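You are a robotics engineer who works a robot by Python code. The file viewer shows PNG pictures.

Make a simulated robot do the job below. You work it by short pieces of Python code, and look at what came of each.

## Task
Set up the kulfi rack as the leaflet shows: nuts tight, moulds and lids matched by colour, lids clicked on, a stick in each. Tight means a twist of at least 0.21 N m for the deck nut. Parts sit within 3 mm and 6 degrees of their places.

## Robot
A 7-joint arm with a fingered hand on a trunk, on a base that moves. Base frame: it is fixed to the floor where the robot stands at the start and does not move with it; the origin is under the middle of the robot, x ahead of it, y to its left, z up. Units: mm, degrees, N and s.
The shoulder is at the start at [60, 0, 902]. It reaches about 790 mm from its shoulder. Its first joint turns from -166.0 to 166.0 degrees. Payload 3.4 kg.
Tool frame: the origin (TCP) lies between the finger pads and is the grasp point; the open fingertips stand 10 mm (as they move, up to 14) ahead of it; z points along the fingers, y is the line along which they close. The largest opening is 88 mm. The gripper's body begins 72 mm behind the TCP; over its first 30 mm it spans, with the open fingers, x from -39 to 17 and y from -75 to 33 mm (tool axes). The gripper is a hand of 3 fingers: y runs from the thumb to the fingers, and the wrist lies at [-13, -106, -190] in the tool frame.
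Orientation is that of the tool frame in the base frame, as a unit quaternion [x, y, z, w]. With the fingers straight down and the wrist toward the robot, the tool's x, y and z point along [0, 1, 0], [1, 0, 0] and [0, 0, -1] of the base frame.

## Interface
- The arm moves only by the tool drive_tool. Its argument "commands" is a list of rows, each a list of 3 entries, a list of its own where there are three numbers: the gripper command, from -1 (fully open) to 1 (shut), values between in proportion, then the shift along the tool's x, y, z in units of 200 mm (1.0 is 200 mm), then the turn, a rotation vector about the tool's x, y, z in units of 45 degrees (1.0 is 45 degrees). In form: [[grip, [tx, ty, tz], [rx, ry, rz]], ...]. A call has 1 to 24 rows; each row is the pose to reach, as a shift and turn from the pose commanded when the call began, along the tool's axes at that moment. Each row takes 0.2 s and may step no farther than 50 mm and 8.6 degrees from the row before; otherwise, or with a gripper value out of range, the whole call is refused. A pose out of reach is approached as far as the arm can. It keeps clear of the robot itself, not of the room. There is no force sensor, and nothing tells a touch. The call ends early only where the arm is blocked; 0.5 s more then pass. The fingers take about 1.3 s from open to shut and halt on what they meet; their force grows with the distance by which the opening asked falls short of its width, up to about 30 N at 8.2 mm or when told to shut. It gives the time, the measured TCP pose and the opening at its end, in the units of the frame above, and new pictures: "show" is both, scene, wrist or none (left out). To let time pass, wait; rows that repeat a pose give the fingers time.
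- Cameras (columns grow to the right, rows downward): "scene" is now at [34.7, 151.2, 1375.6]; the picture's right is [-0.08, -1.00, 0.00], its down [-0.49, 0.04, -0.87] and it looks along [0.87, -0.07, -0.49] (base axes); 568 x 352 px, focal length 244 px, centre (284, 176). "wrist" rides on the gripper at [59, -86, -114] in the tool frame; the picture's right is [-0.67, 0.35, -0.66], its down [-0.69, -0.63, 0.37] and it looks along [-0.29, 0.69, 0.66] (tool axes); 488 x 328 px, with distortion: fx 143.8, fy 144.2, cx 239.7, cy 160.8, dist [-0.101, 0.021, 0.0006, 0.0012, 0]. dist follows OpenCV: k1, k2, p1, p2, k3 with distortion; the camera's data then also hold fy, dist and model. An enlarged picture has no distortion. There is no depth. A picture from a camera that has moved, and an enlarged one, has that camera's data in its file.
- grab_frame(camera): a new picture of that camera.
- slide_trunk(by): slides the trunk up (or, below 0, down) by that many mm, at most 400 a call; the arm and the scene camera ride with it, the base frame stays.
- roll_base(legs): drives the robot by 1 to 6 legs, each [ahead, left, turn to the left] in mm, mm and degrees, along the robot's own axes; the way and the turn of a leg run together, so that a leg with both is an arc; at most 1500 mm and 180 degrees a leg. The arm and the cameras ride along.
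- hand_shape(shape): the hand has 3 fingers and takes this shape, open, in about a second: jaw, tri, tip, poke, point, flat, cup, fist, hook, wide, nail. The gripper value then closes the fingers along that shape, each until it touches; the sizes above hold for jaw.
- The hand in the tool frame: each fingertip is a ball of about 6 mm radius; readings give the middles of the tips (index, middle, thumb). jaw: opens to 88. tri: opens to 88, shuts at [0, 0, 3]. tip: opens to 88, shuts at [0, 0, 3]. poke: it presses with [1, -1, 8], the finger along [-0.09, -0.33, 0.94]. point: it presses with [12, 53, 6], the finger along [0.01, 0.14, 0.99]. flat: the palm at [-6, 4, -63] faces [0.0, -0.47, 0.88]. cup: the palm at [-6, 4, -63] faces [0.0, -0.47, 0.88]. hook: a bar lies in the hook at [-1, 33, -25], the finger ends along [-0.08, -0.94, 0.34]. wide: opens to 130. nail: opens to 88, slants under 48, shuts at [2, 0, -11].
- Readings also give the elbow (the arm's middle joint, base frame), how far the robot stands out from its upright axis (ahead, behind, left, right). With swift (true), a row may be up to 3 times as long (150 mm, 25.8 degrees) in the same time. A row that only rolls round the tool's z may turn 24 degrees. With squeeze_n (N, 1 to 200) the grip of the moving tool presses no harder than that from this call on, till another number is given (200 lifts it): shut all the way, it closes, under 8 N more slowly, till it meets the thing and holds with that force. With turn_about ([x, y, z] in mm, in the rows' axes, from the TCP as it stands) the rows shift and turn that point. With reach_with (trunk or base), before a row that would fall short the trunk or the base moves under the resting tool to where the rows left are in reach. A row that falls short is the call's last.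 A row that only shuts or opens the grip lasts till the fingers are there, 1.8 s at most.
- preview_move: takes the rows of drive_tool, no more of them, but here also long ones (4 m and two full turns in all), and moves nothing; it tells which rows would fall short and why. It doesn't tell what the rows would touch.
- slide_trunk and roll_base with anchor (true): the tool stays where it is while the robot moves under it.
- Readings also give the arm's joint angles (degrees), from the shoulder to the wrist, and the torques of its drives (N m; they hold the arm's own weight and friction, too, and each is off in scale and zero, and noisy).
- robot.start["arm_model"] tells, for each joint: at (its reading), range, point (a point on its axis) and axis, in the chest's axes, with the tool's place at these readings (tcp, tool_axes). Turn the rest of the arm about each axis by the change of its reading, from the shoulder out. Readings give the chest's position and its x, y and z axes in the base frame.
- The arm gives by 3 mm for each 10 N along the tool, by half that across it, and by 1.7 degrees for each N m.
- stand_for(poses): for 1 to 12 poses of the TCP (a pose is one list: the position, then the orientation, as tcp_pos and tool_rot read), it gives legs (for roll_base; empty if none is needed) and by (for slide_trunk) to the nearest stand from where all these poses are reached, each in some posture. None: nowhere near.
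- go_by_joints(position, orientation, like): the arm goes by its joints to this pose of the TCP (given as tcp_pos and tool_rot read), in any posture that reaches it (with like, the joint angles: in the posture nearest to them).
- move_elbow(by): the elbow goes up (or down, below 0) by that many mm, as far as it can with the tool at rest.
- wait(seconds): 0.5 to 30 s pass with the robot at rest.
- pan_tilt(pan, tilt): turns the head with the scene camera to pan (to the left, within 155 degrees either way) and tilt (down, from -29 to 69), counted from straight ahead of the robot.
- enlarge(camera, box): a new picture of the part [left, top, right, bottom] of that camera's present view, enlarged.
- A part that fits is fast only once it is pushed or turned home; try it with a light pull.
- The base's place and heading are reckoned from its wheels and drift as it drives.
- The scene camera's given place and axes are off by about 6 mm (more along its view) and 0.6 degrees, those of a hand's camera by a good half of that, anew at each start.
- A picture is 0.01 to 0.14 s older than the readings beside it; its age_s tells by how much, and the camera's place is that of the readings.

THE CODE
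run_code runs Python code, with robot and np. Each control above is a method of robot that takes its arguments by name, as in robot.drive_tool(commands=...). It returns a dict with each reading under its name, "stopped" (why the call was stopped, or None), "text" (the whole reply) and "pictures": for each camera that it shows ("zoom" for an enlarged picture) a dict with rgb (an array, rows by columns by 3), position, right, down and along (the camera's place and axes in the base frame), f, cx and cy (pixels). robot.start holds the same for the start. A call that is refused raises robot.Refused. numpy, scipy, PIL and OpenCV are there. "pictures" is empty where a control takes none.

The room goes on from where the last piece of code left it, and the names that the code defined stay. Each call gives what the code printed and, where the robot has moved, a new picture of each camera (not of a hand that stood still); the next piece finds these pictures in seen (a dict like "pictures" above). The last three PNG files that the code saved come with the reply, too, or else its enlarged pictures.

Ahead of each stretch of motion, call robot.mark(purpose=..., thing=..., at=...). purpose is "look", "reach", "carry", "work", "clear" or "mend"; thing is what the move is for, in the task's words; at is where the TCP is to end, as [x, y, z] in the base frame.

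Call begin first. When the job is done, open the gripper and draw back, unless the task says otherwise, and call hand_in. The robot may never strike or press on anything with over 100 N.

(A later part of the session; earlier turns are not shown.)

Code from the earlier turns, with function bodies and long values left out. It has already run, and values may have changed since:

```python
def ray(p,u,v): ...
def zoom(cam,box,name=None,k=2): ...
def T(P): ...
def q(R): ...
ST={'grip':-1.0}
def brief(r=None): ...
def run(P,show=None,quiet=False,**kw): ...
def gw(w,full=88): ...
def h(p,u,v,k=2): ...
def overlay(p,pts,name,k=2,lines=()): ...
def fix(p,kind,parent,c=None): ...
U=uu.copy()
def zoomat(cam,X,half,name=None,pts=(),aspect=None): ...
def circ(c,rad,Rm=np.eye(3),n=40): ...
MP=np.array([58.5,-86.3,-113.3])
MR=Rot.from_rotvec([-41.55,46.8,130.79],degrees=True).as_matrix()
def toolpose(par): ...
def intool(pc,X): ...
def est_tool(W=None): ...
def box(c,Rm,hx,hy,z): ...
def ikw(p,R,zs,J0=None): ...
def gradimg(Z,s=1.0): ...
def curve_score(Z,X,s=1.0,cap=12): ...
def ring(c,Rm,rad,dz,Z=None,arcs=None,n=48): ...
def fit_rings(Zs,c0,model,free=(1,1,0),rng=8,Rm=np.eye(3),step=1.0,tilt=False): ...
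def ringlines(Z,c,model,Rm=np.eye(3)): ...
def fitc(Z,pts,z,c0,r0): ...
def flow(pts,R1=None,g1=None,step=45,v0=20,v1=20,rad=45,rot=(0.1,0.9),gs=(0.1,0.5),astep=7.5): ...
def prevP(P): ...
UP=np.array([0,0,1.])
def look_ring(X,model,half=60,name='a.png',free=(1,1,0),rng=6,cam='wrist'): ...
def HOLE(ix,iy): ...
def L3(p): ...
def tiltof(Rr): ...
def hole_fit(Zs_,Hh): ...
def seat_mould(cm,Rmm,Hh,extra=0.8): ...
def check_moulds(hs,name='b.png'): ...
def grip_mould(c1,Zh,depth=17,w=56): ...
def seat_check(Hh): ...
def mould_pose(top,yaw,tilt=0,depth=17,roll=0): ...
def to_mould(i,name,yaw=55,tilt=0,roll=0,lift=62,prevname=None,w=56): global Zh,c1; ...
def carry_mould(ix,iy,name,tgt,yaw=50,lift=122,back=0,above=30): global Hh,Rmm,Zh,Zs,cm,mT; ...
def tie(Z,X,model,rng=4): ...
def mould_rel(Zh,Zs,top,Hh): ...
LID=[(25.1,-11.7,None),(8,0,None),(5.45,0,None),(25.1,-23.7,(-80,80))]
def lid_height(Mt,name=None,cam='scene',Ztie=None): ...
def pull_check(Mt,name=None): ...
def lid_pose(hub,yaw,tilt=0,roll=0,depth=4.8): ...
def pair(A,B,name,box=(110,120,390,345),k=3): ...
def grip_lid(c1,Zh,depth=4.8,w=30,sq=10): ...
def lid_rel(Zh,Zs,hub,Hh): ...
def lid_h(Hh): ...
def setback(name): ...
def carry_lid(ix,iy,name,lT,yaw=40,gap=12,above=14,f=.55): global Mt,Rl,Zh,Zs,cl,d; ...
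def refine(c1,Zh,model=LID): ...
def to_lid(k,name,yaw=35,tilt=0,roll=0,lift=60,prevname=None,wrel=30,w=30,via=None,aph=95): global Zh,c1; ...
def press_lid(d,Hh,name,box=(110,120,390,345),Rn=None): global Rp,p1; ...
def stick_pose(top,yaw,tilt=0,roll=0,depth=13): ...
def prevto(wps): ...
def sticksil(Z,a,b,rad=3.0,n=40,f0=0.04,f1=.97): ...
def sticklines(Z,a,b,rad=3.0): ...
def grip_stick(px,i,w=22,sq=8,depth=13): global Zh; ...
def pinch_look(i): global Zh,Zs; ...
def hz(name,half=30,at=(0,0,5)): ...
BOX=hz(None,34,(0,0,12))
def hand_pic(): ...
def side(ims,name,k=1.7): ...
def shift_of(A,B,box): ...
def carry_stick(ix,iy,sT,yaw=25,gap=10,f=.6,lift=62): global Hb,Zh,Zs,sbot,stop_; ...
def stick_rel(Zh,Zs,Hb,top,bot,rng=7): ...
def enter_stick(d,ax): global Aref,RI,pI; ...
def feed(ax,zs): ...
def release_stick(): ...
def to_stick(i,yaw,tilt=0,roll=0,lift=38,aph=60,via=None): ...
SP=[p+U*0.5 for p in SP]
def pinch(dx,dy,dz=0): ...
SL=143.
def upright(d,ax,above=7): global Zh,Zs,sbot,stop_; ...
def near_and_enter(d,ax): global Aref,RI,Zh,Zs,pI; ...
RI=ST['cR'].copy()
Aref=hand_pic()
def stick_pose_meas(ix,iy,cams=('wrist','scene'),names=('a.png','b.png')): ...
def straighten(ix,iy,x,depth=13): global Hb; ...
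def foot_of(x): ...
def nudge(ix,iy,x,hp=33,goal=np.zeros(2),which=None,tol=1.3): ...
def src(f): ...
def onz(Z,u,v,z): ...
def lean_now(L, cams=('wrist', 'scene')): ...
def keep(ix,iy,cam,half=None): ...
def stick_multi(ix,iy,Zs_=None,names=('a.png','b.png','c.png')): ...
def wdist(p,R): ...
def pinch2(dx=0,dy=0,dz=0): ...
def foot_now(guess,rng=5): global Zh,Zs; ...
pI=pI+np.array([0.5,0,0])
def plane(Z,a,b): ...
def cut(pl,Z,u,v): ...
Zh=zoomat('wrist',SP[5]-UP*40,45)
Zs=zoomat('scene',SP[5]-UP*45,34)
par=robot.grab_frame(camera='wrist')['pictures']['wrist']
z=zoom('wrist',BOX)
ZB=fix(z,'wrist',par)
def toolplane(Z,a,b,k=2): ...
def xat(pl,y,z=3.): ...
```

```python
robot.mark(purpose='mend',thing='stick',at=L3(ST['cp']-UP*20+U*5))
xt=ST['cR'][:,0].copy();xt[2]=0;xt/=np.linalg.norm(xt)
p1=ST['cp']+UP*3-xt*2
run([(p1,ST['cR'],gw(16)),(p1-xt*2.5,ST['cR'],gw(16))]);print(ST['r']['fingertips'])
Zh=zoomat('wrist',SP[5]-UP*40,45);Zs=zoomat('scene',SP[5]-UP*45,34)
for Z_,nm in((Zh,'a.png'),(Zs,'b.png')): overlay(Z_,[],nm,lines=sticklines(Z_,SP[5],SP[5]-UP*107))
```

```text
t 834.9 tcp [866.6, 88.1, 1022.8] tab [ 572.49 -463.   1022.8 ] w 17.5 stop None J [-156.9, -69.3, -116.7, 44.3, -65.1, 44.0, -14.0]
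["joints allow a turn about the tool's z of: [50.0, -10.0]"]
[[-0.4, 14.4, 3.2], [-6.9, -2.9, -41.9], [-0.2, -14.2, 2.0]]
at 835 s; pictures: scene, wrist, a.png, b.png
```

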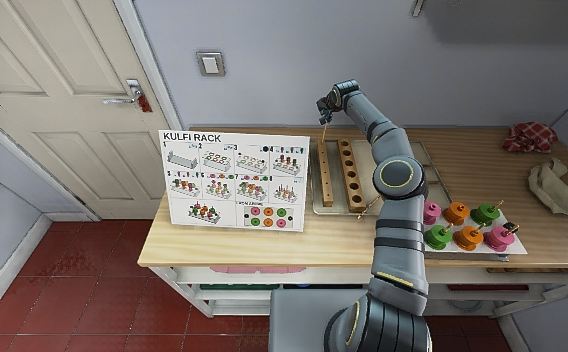

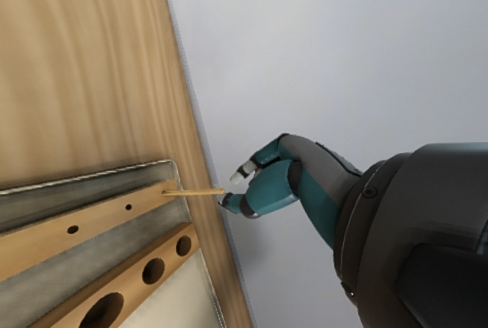

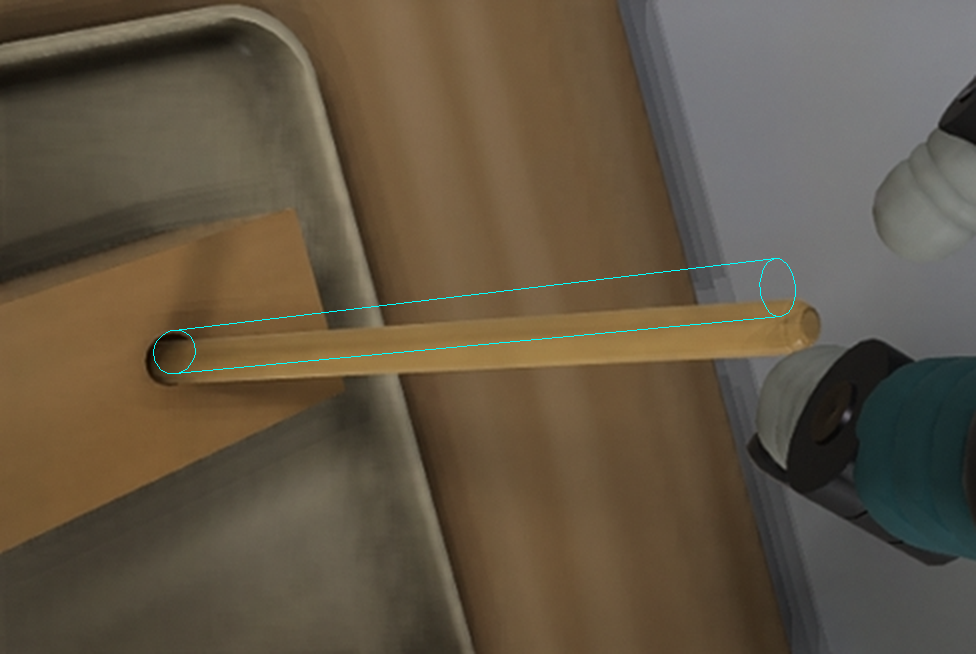

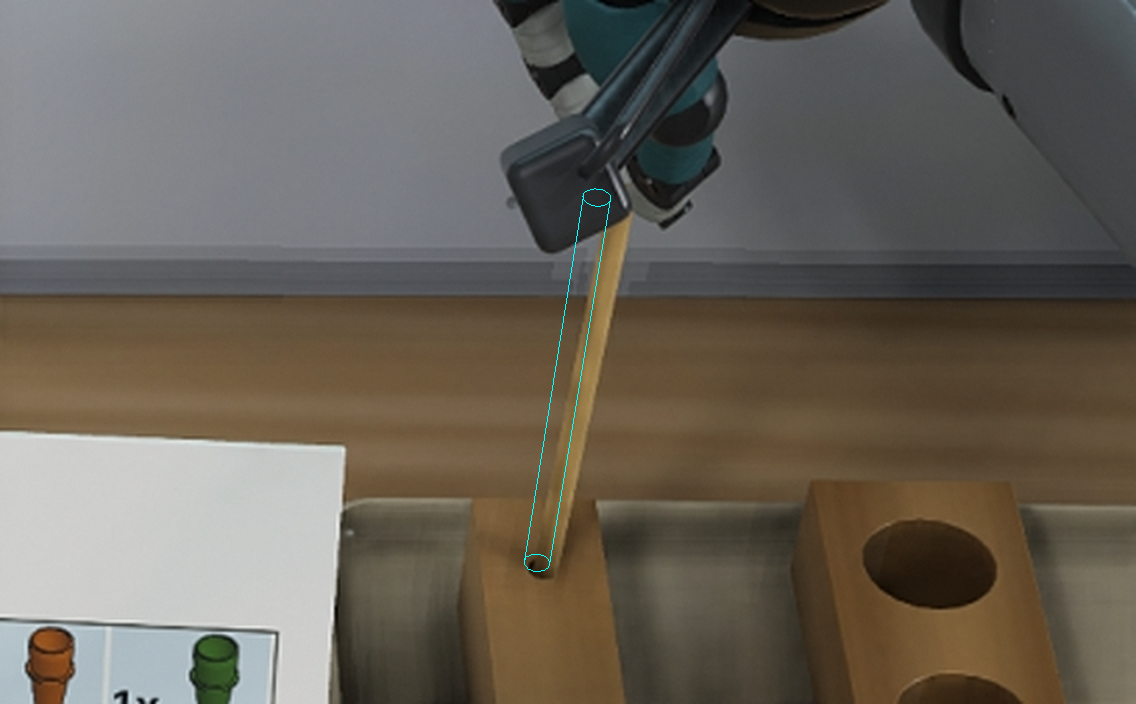

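```python
X=onz(Zh,805,325,1009.2);Hl=onz(Zh,170,360,901.5);print(T(X),T(Hl),T(SP[5]))
axs=(X-Hl)/np.linalg.norm(X-Hl);G=X-axs*14
gt=intool(Zh,G);print('grip point in tool',gt)
p1=ST['cp']+ST['cR']@(gt-np.array([1.2,-1.2,3.]))
p0=ST['cp'].copy();R0=ST['cR'].copy();pm=p1.copy();pm[2]=p0[2]-3
run([(pm,R0,gw(16)),((pm+p1)/2,R0,gw(16)),(p1,R0,gw(16)),(p1,R0,gw(8))]);print(ST['r']['fingertips'],ST['cp']-est_tool()[0])
def boxpic(name='a.png'):
    par=robot.grab_frame(camera='wrist')['pictures']['wrist'];z=zoom('wrist',BOX);Z=fix(z,'wrist',par);Z['raw']=(z,'wrist',par)
    p,R=toolpose(par);G=p+R@np.array([1.2,-1.2,3.]);dn=R@(ST['cR'].T@(-UP))
    overlay(Z,[G],name,lines=sticklines(Z,G-dn*14,G+dn*100)[:2]);return Z
ZB=boxpic()
```

```text
[ 572.17 -462.63 1009.2 ] [ 567.93 -459.3   901.5 ] [ 566.98 -459.89 1009.2 ]
grip point in tool [ 7.15 -2.78 24.8 ]
t 837.5 tcp [866.3, 87.4, 1000.3] tab [ 572.33 -462.26 1000.3 ] w 10.8 stop None J [-156.1, -70.6, -117.9, 46.5, -66.4, 41.2, -12.4]
["joints allow a turn about the tool's z of: [50.0, -10.0]"]
[[1.4, 8.2, 1.0], [-6.7, -3.4, -44.9], [0.1, -8.3, 1.2]] [-0.76  0.71  0.3 ]
at 837 s; pictures: scene, wrist, a.png
```

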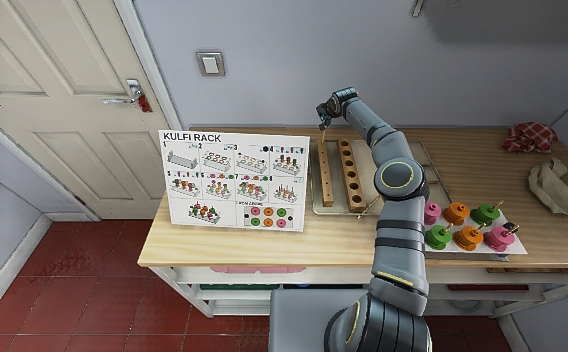

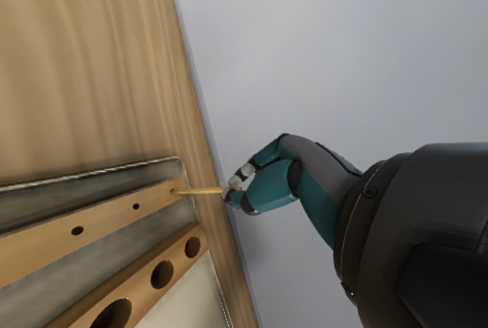

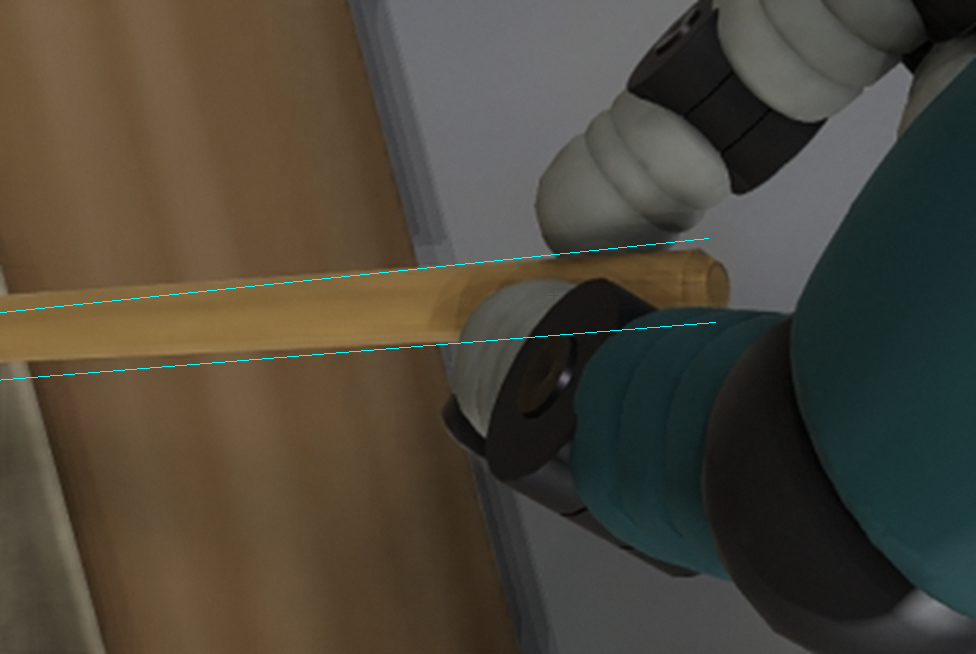

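```python
pinch2(-0.7,0,0);ZB=boxpic('b.png')
```

```text
9.7 [[0.8, 8.0, 3.3], [-6.7, -3.4, -44.9], [0.1, -8.3, 1.2]]
[[0.8, 6.8, 2.8], [-6.7, -3.4, -44.9], [1.5, -7.4, 1.2]]
vs good (np.int64(8), np.int64(-15), 0.28) (np.int64(-13), np.int64(8), 0.3)
at 839 s; pictures: scene, wrist, a.png, b.png
```

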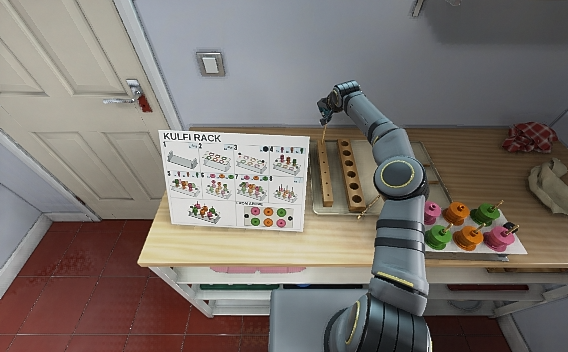

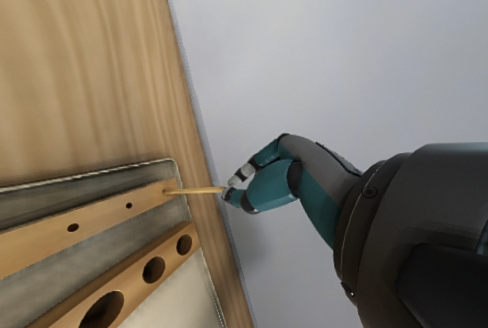

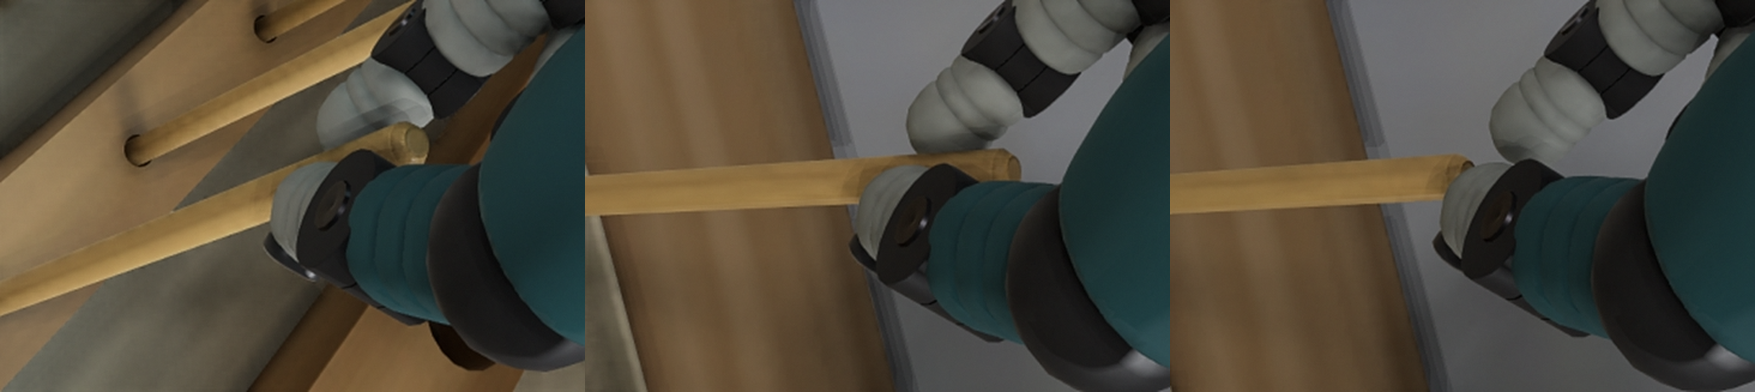

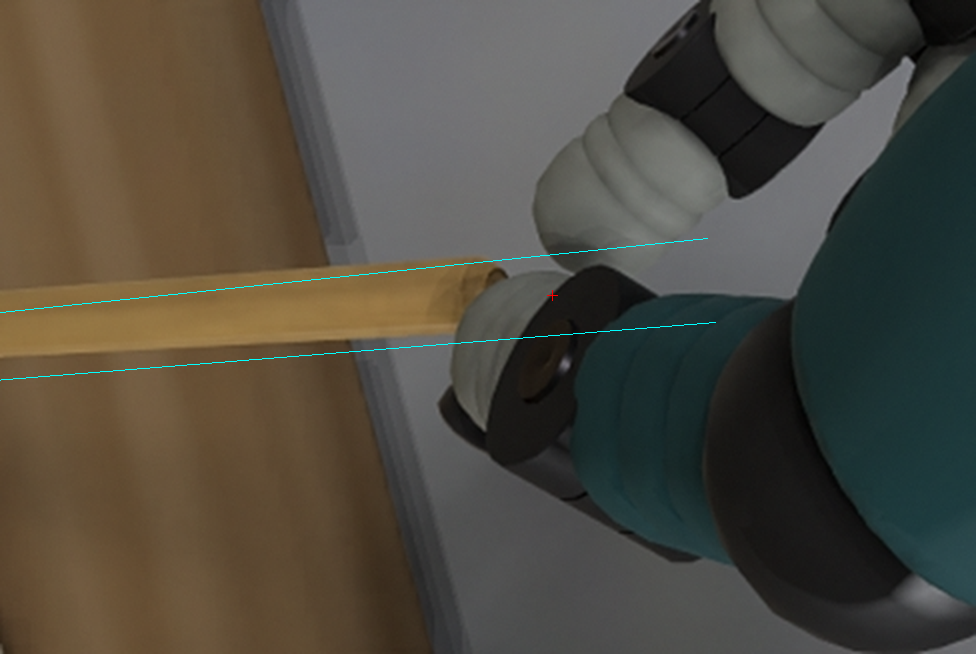

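```python
robot.mark(purpose='mend',thing='stick',at=L3(ST['cp']-UP*20))
p0=ST['cp'].copy();R0=ST['cR'].copy()
run([(p0,R0,gw(13)),(p0-UP*10,R0,gw(13)),(p0-UP*20,R0,gw(13)),(p0-UP*20,R0,gw(8))]);print(ST['r']['fingertips'],ST['cp']-est_tool()[0])
ZB=boxpic()
```

```text
t 840.9 tcp [867.7, 88.1, 1001.8] tab [ 573.57 -463.21 1001.8 ] w 7.4 stop None J [-156.1, -70.8, -117.6, 46.1, -66.4, 41.5, -12.7]
["joints allow a turn about the tool's z of: [50.0, -10.0]"]
[[1.0, 10.2, 5.0], [-7.3, -3.5, -39.8], [0.2, -10.1, 1.8]] [-0.78  0.78 -0.9 ]
at 841 s; pictures: scene, wrist, a.png
```

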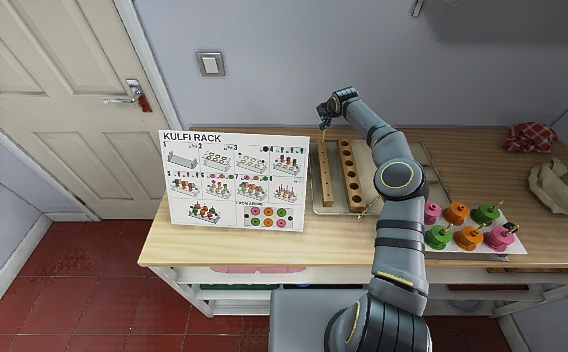

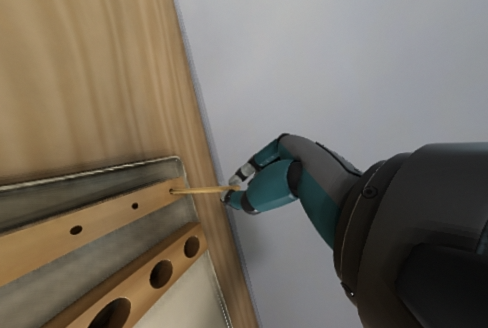

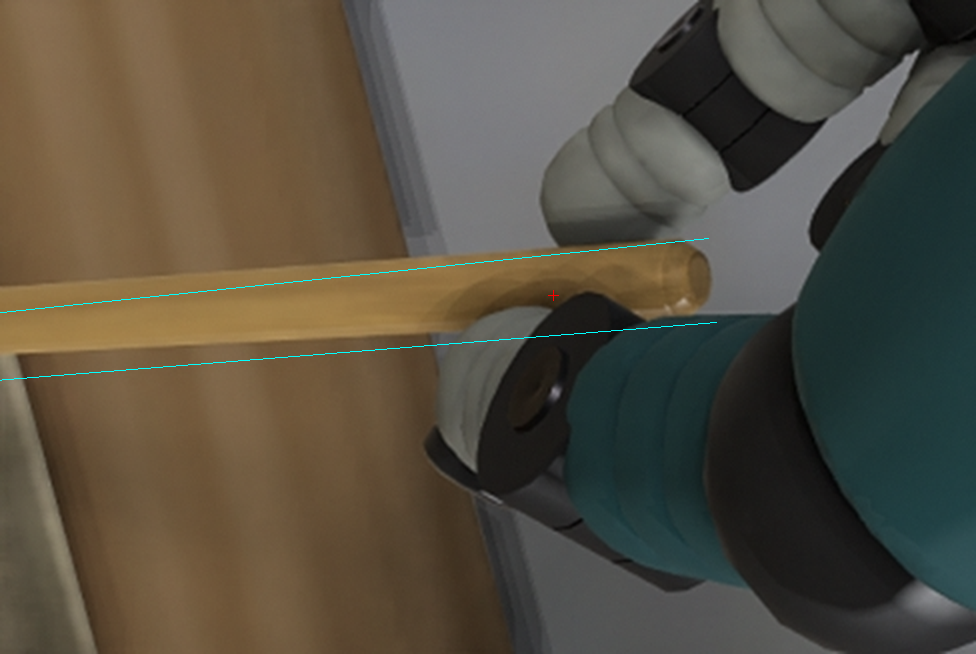

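```python
run([(ST['cp'],ST['cR'],gw(2.5))],squeeze_n=4);print(ST['r']['fingertips']);ZB=boxpic()
```

```text
t 841.9 tcp [867.6, 88.1, 1001.8] tab [ 573.47 -463.19 1001.8 ] w 6.8 stop None J [-156.1, -70.8, -117.6, 46.1, -66.4, 41.5, -12.7]
["joints allow a turn about the tool's z of: [50.0, -10.0]"]
[[1.3, 5.5, 2.7], [-7.0, -2.8, -44.0], [0.1, -9.3, 1.3]]
at 842 s; pictures: scene, wrist, a.png
```

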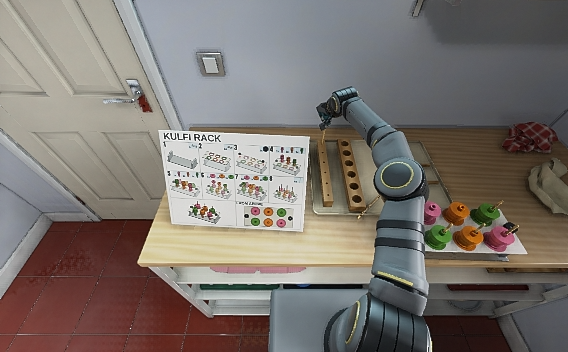

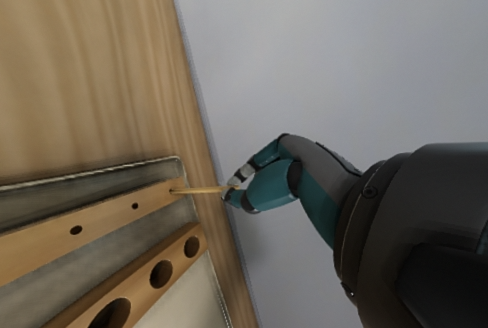

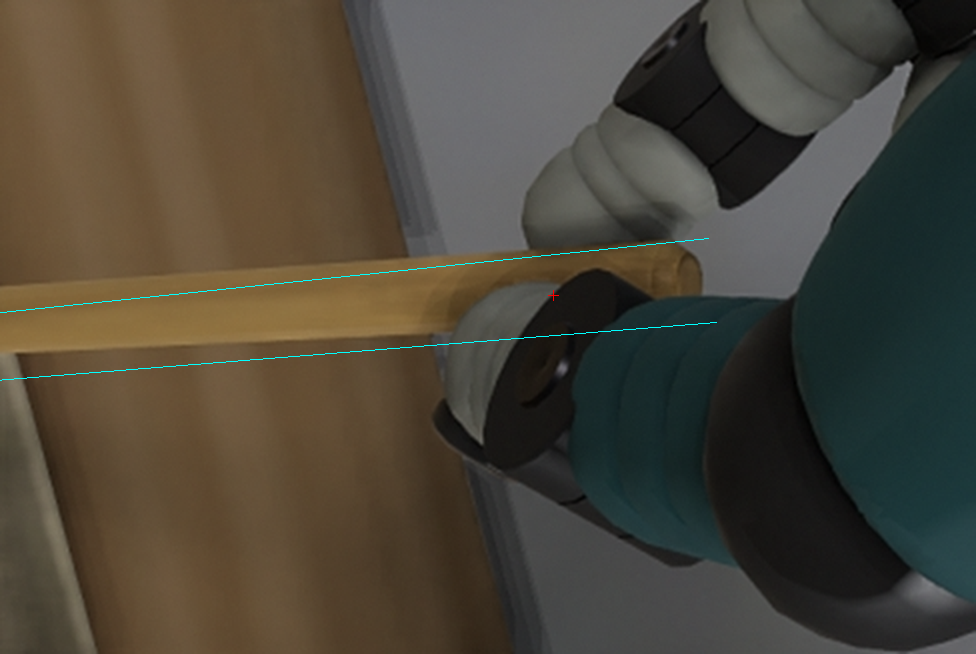

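```python
g=ST['grip'];p0=ST['cp'].copy();B0=ZB['rgb']
robot.mark(purpose='carry',thing='stick',at=L3(p0+UP*20))
run([(p0+UP*8,ST['cR'],g),(p0+UP*20,ST['cR'],g)],quiet=True);ZB=boxpic();print(ST['r']['fingertips'],shift_of(B0,ZB['rgb'],(318,112,360,150)))
```

```text
[[1.3, 5.5, 2.7], [-7.2, -2.6, -44.2], [-0.1, -8.1, 1.6]] (np.int64(0), np.int64(0), 0.99)
at 843 s; pictures: scene, wrist, a.png
```

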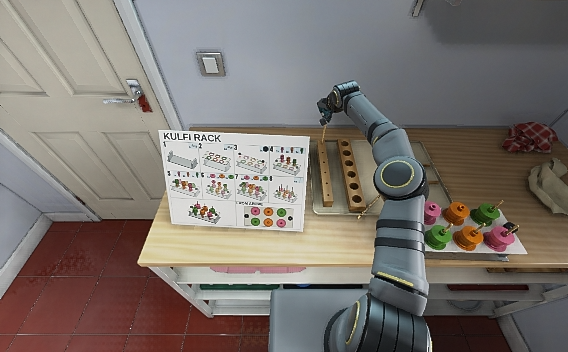

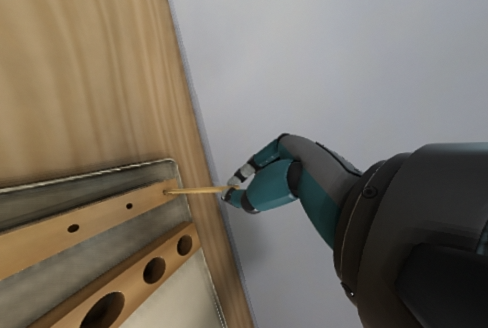

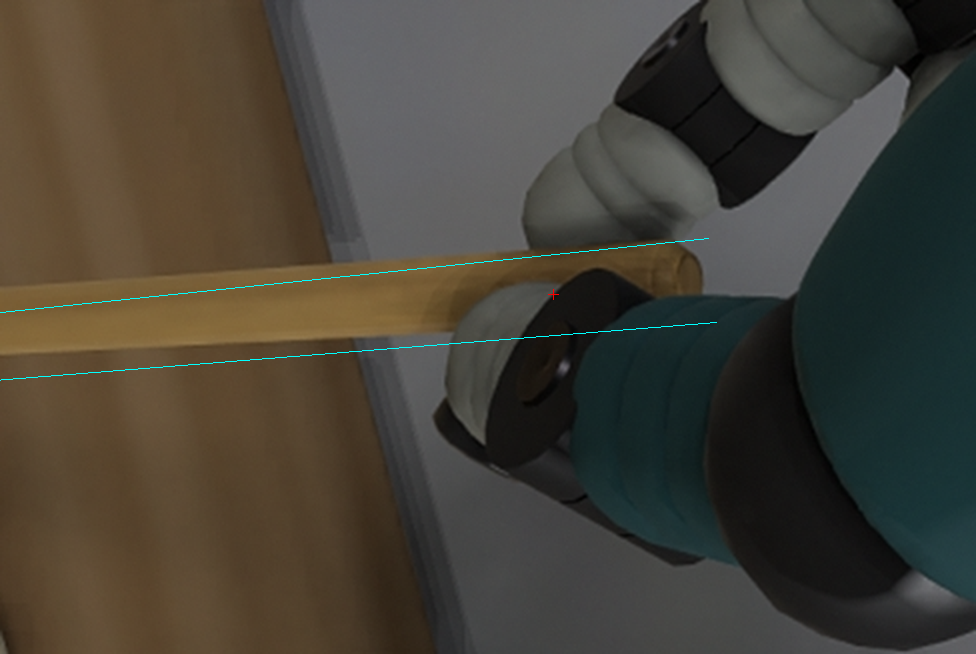

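```python
sT=np.array([1.2,-1.2,3.])+ST['cR'].T@UP*12.5;print(sT)
print(tie(zoomat('scene',HOLE(0,1)+UP*51,24),HOLE(0,1)+UP*51,LID,6)[1:])
ok=carry_stick(0,1,sT,yaw=20,lift=40,gap=12)
if ok: d,ax=stick_rel(Zh,Zs,Hb,stop_,sbot,rng=12);print(ST['r']['fingertips'])
```

```text
[-2.65 -0.33 -8.86]
(array([1.15, 2.09, 0.  ]), np.float64(0.7981851714220638))
t 847.8 tcp [1137.5, -326.4, 1130.3] tab [ 918.39 -108.67 1130.3 ] w 3.2 stop None J [-59.8, -61.2, -77.9, 95.7, -44.2, 56.1, -48.8]
["joints allow a turn about the tool's z of: [240.0, -90.0]"]
[[-0.1, 7.0, 2.8], [-6.5, -2.4, -43.7], [-0.1, -8.1, 1.6]] [0.14 2.55 0.4 ] [ 788.5   296.27 1249.1 ]
tie [1.35 0.56 0.  ] [1.1  2.11 0.  ] 0.72 0.73 foot moved [-2.5  -1.23 -0.97] score 0.84 lean [1.   0.49] hub - foot [ 4.46  2.4  -9.54]
[[-0.1, 7.0, 2.8], [-6.5, -2.4, -43.7], [-0.1, -8.1, 1.6]]
at 848 s; pictures: scene, wrist, a.png, b.png
```

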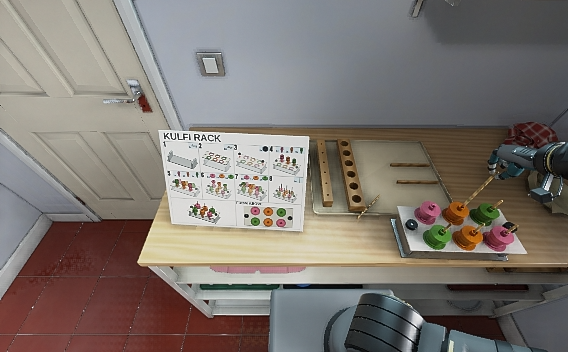

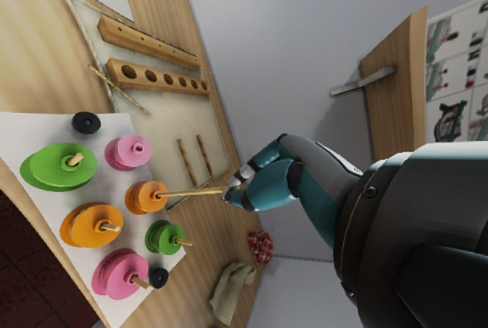

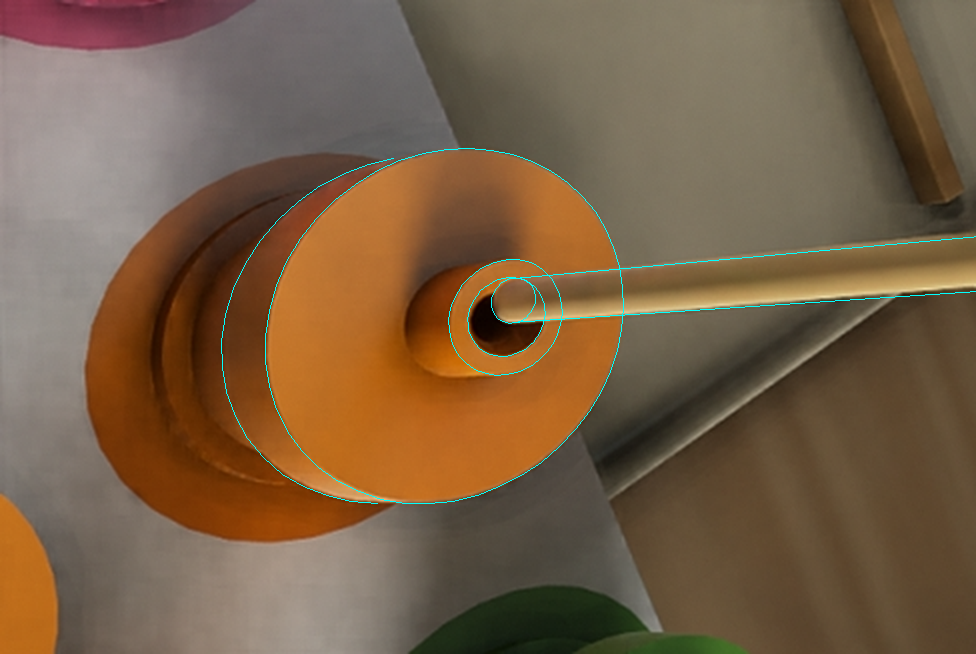

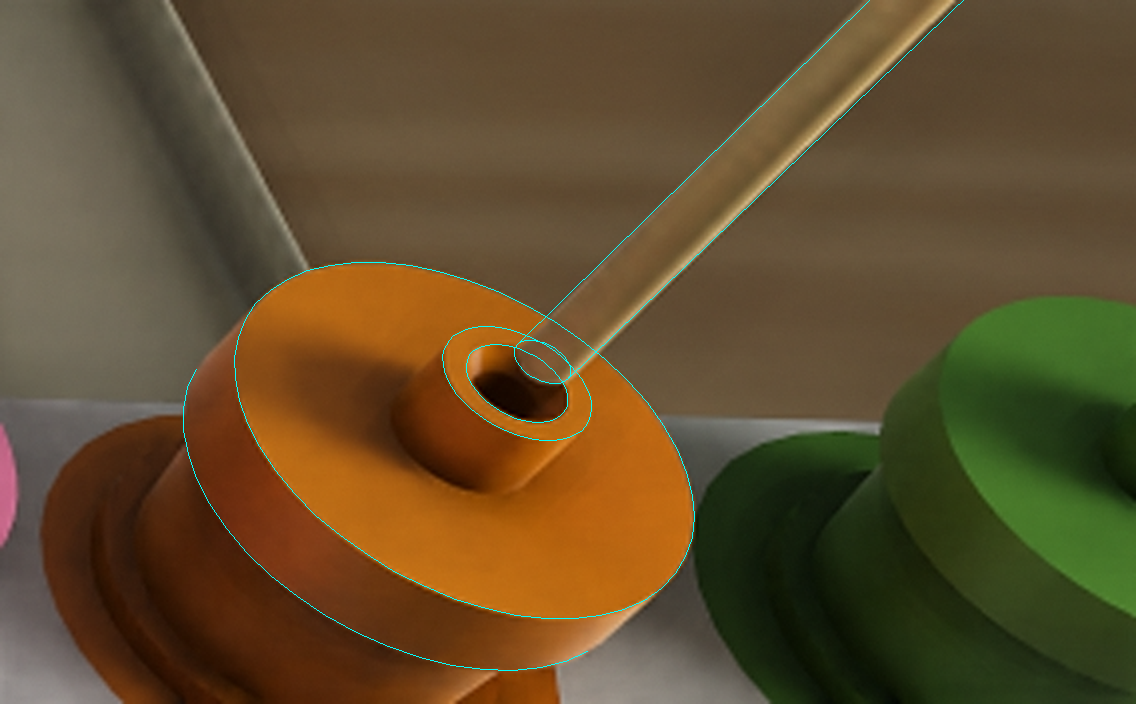

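```python
def near2(d,ax):
    global pI,RI,Aref,Zh,Zs
    g=ST['grip'];RI=ST['cR'].copy();p1=ST['cp']+d+UP*5
    robot.mark(purpose='work',thing='stick',at=L3(p1-UP*110))
    run([((ST['cp']+p1)/2,RI,g),(p1,RI,g)],quiet=True)
    d2,ax2=foot_now(-UP*5,rng=3)
    if np.hypot(*d2[:2])>3.2: return None
    Aref=hand_pic();pI=ST['cp']+d2
    run([(pI+UP*3,RI,g),(pI-UP*2,RI,g),(pI-UP*8,RI,g),(pI-UP*14,RI,g)],quiet=True)
    sh=shift_of(Aref,hand_pic(),(318,112,360,150));print('top shift',sh)
    zoomat('scene',Hb+UP*10,24,'c.png');return sh
sh=near2(d,ax);print(ST['r']['fingertips'])
```

```text
tie [ 1.61 -0.09  0.  ] [1.05 2.   0.  ] 0.75 0.76 foot moved [ 0.64 -2.16 -5.61] score 0.6 lean [1.23 1.64] hub - foot [0.97 2.07 0.61]
top shift (np.int64(-1), np.int64(1), 0.85)
[[1.2, 7.3, 3.9], [-6.6, -2.9, -40.7], [-0.6, -8.9, 3.1]]
at 850 s; pictures: scene, wrist, a.png, b.png, c.png
```

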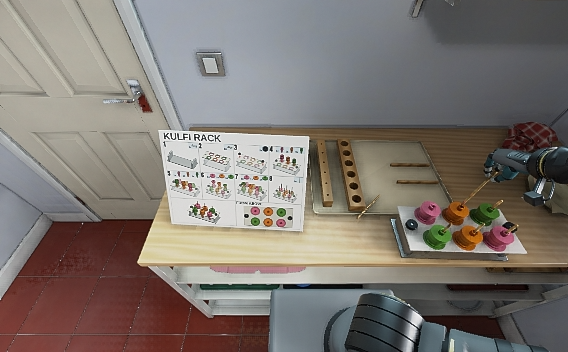

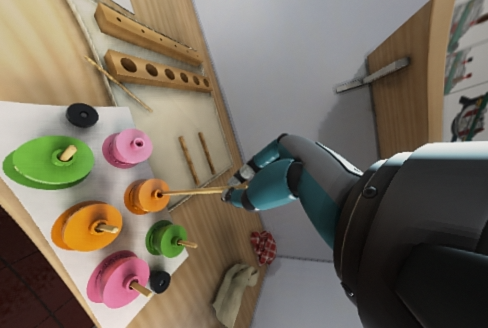

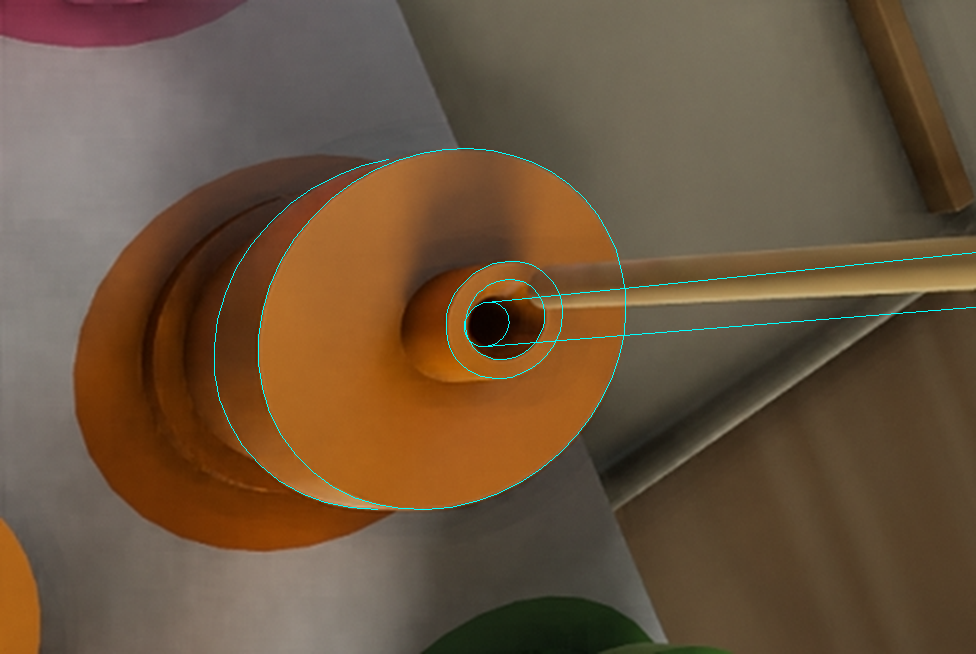

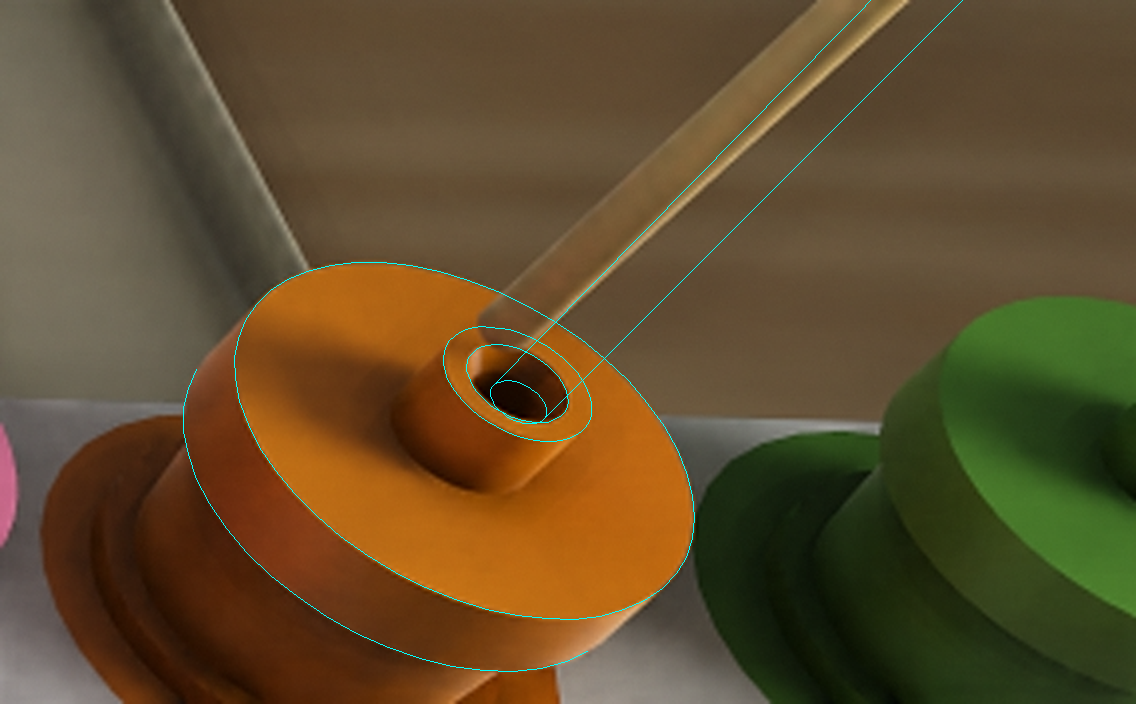

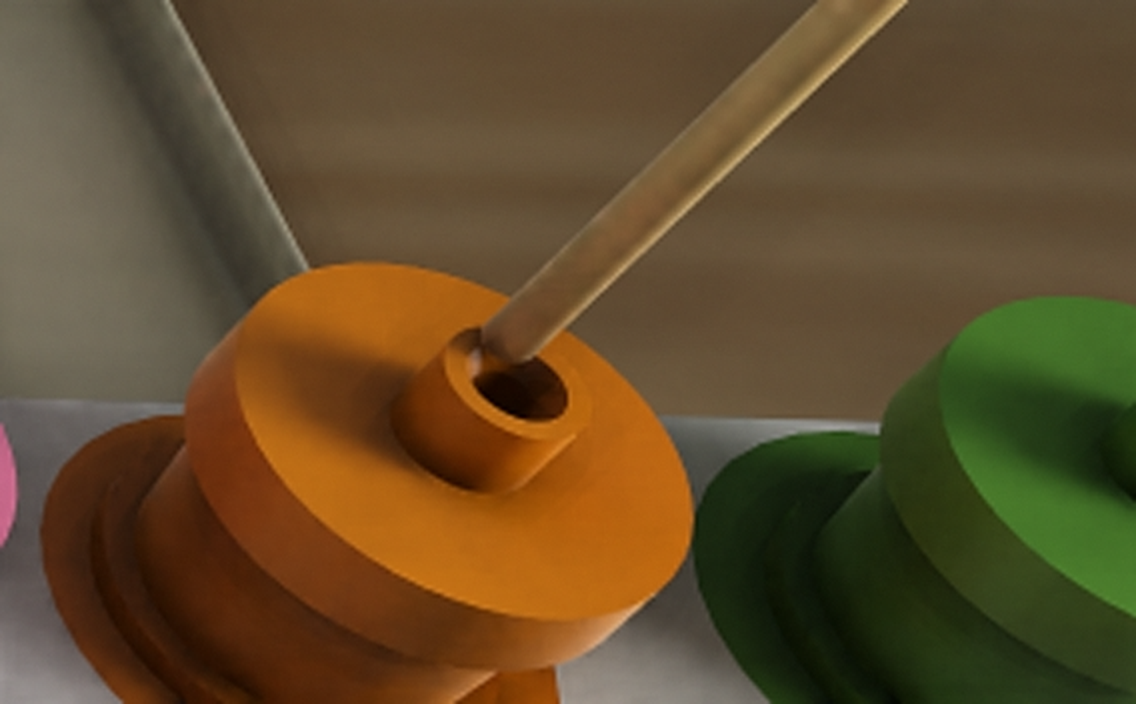

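```python
ZB=boxpic('c.png');Zh=zoomat('wrist',Hb+UP*5,22,'a.png');Zs=zoomat('scene',Hb+UP*5,12,'b.png');brief();print(ST['cp'],ST['p'],Hb)
```

```text
t 850.1 tcp [1143.5, -320.1, 1112.4] tab [ 923.06 -116.01 1112.4 ] w 1.2 stop None J [-61.1, -62.2, -80.5, 95.9, -45.3, 53.9, -49.3]
["joints allow a turn about the tool's z of: [60.0, -120.0]"]
[1143.07 -319.38 1112.77] [1143.5 -320.1 1112.4] [1137.58 -326.04  984.6 ]
at 850 s; pictures: c.png, a.png, b.png
```

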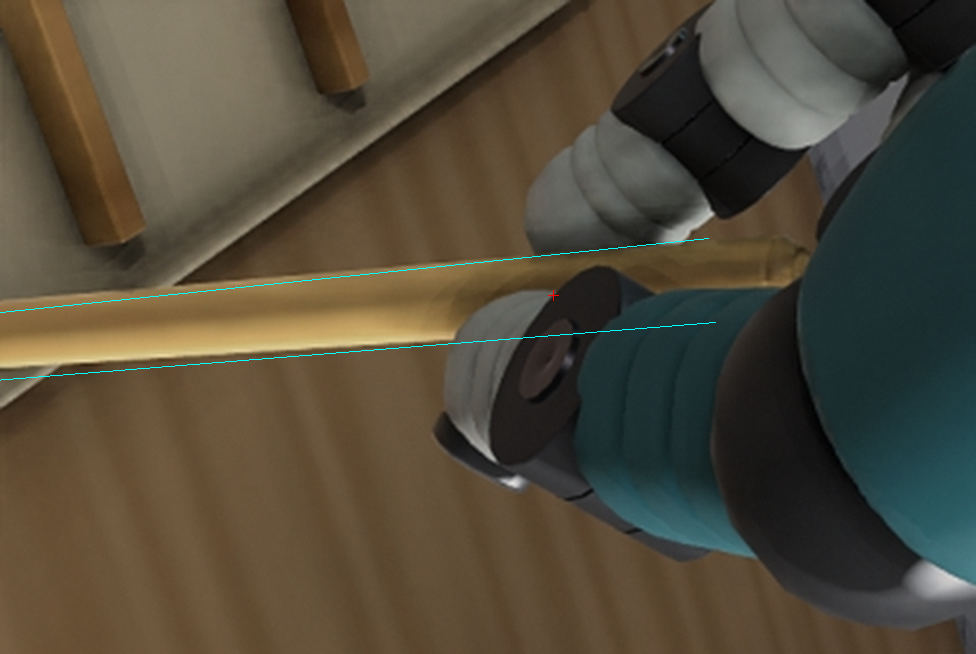

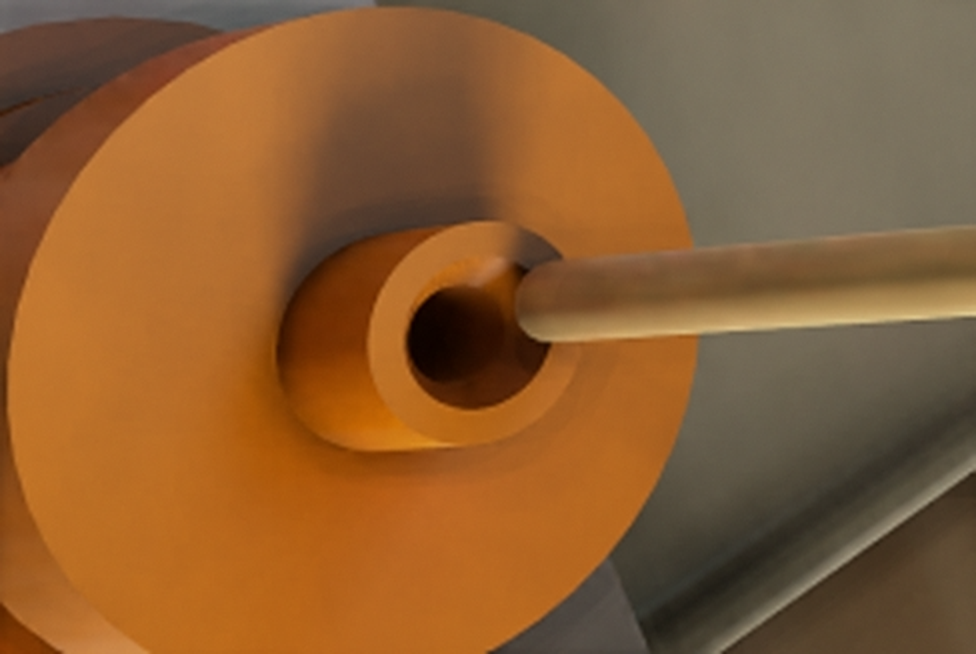

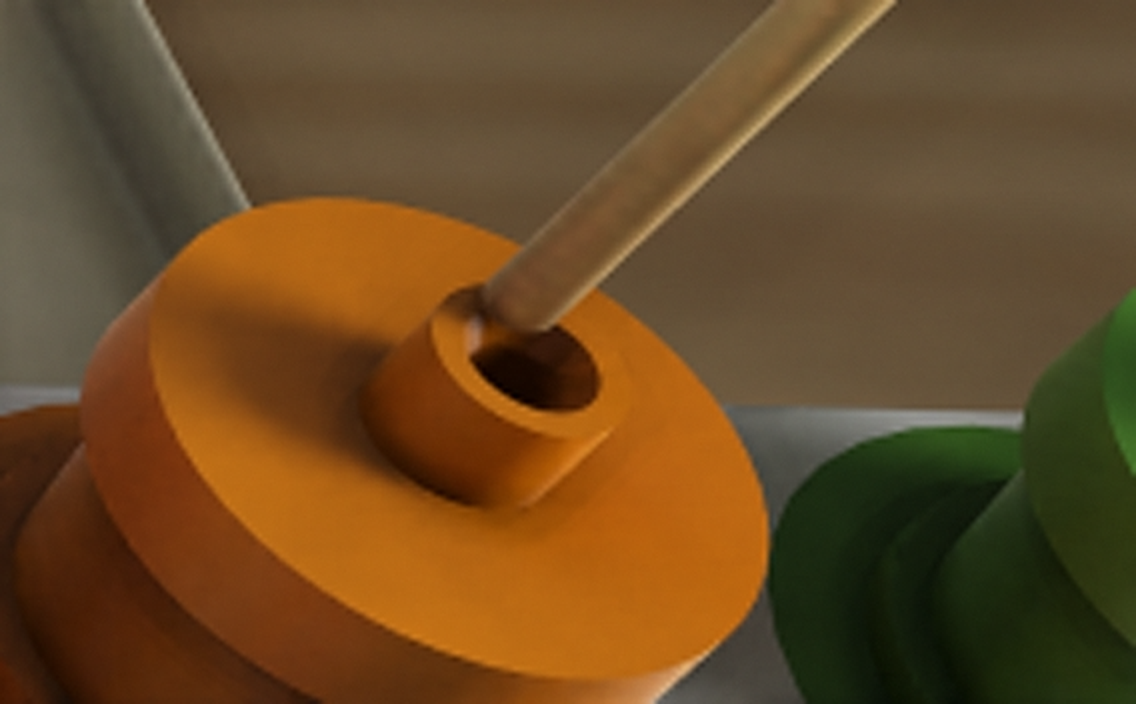

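```python
A,d1,_=tie(zoomat('wrist',Hb+UP*5,40),Hb,LID,3)
c0=onz(Zh,478,333,Hb[2]);f0=onz(Zh,549,302,Hb[2]+1);print('foot - hub',f0-c0)
pe,Re=est_tool();pin=pe+Re@np.array([1.2,-1.2,3.])-d1;print('pinch - hub',pin-Hb,d1)
sT=np.array([1.2,-1.2,3.])+ST['cR'].T@UP*(SL-(pin-Hb)[2]);print(sT)
cor=(Hb-pin)*[1,1,0];g=ST['grip'];p0=ST['cp'].copy()
robot.mark(purpose='mend',thing='stick',at=L3(p0+cor+UP*4))
run([(p0+UP*4,RI,g),(p0+UP*4.5+cor*.5,RI,g),(p0+UP*4+cor,RI,g)])
def close_views():
    global Zh,Zs,Zh0,Zs0
    Zh0,d1,_=tie(zoomat('wrist',Hb+UP*5,40),Hb,LID,3);Zs0,d2,_=tie(zoomat('scene',Hb+UP*10,24),Hb,LID,3)
    for Z_,nm in((Zh0,'a.png'),(Zs0,'b.png')): overlay(Z_,[],nm,lines=ringlines(Z_,Hb,LID)[:0]+[circ(Hb,5.45)])
    Zh,Zs=Zh0,Zs0;print(d1,d2)
close_views();ZB=boxpic('c.png')
```

```text
foot - hub [1.32 4.82 1.  ]
pinch - hub [  4.13   4.42 123.97] [ 0.87 -0.07  0.  ]
[ -4.66   0.13 -15.05]
t 851.0 tcp [1139.3, -323.4, 1116.5] tab [ 919.58 -111.96 1116.5 ] w 1.2 stop None J [-59.7, -61.9, -79.5, 97.0, -44.9, 54.2, -49.2]
["joints allow a turn about the tool's z of: [60.0, -120.0]"]
[2.35 1.52 0.  ] [1.25 1.99 0.  ]
at 851 s; pictures: scene, wrist, a.png, b.png, c.png
```

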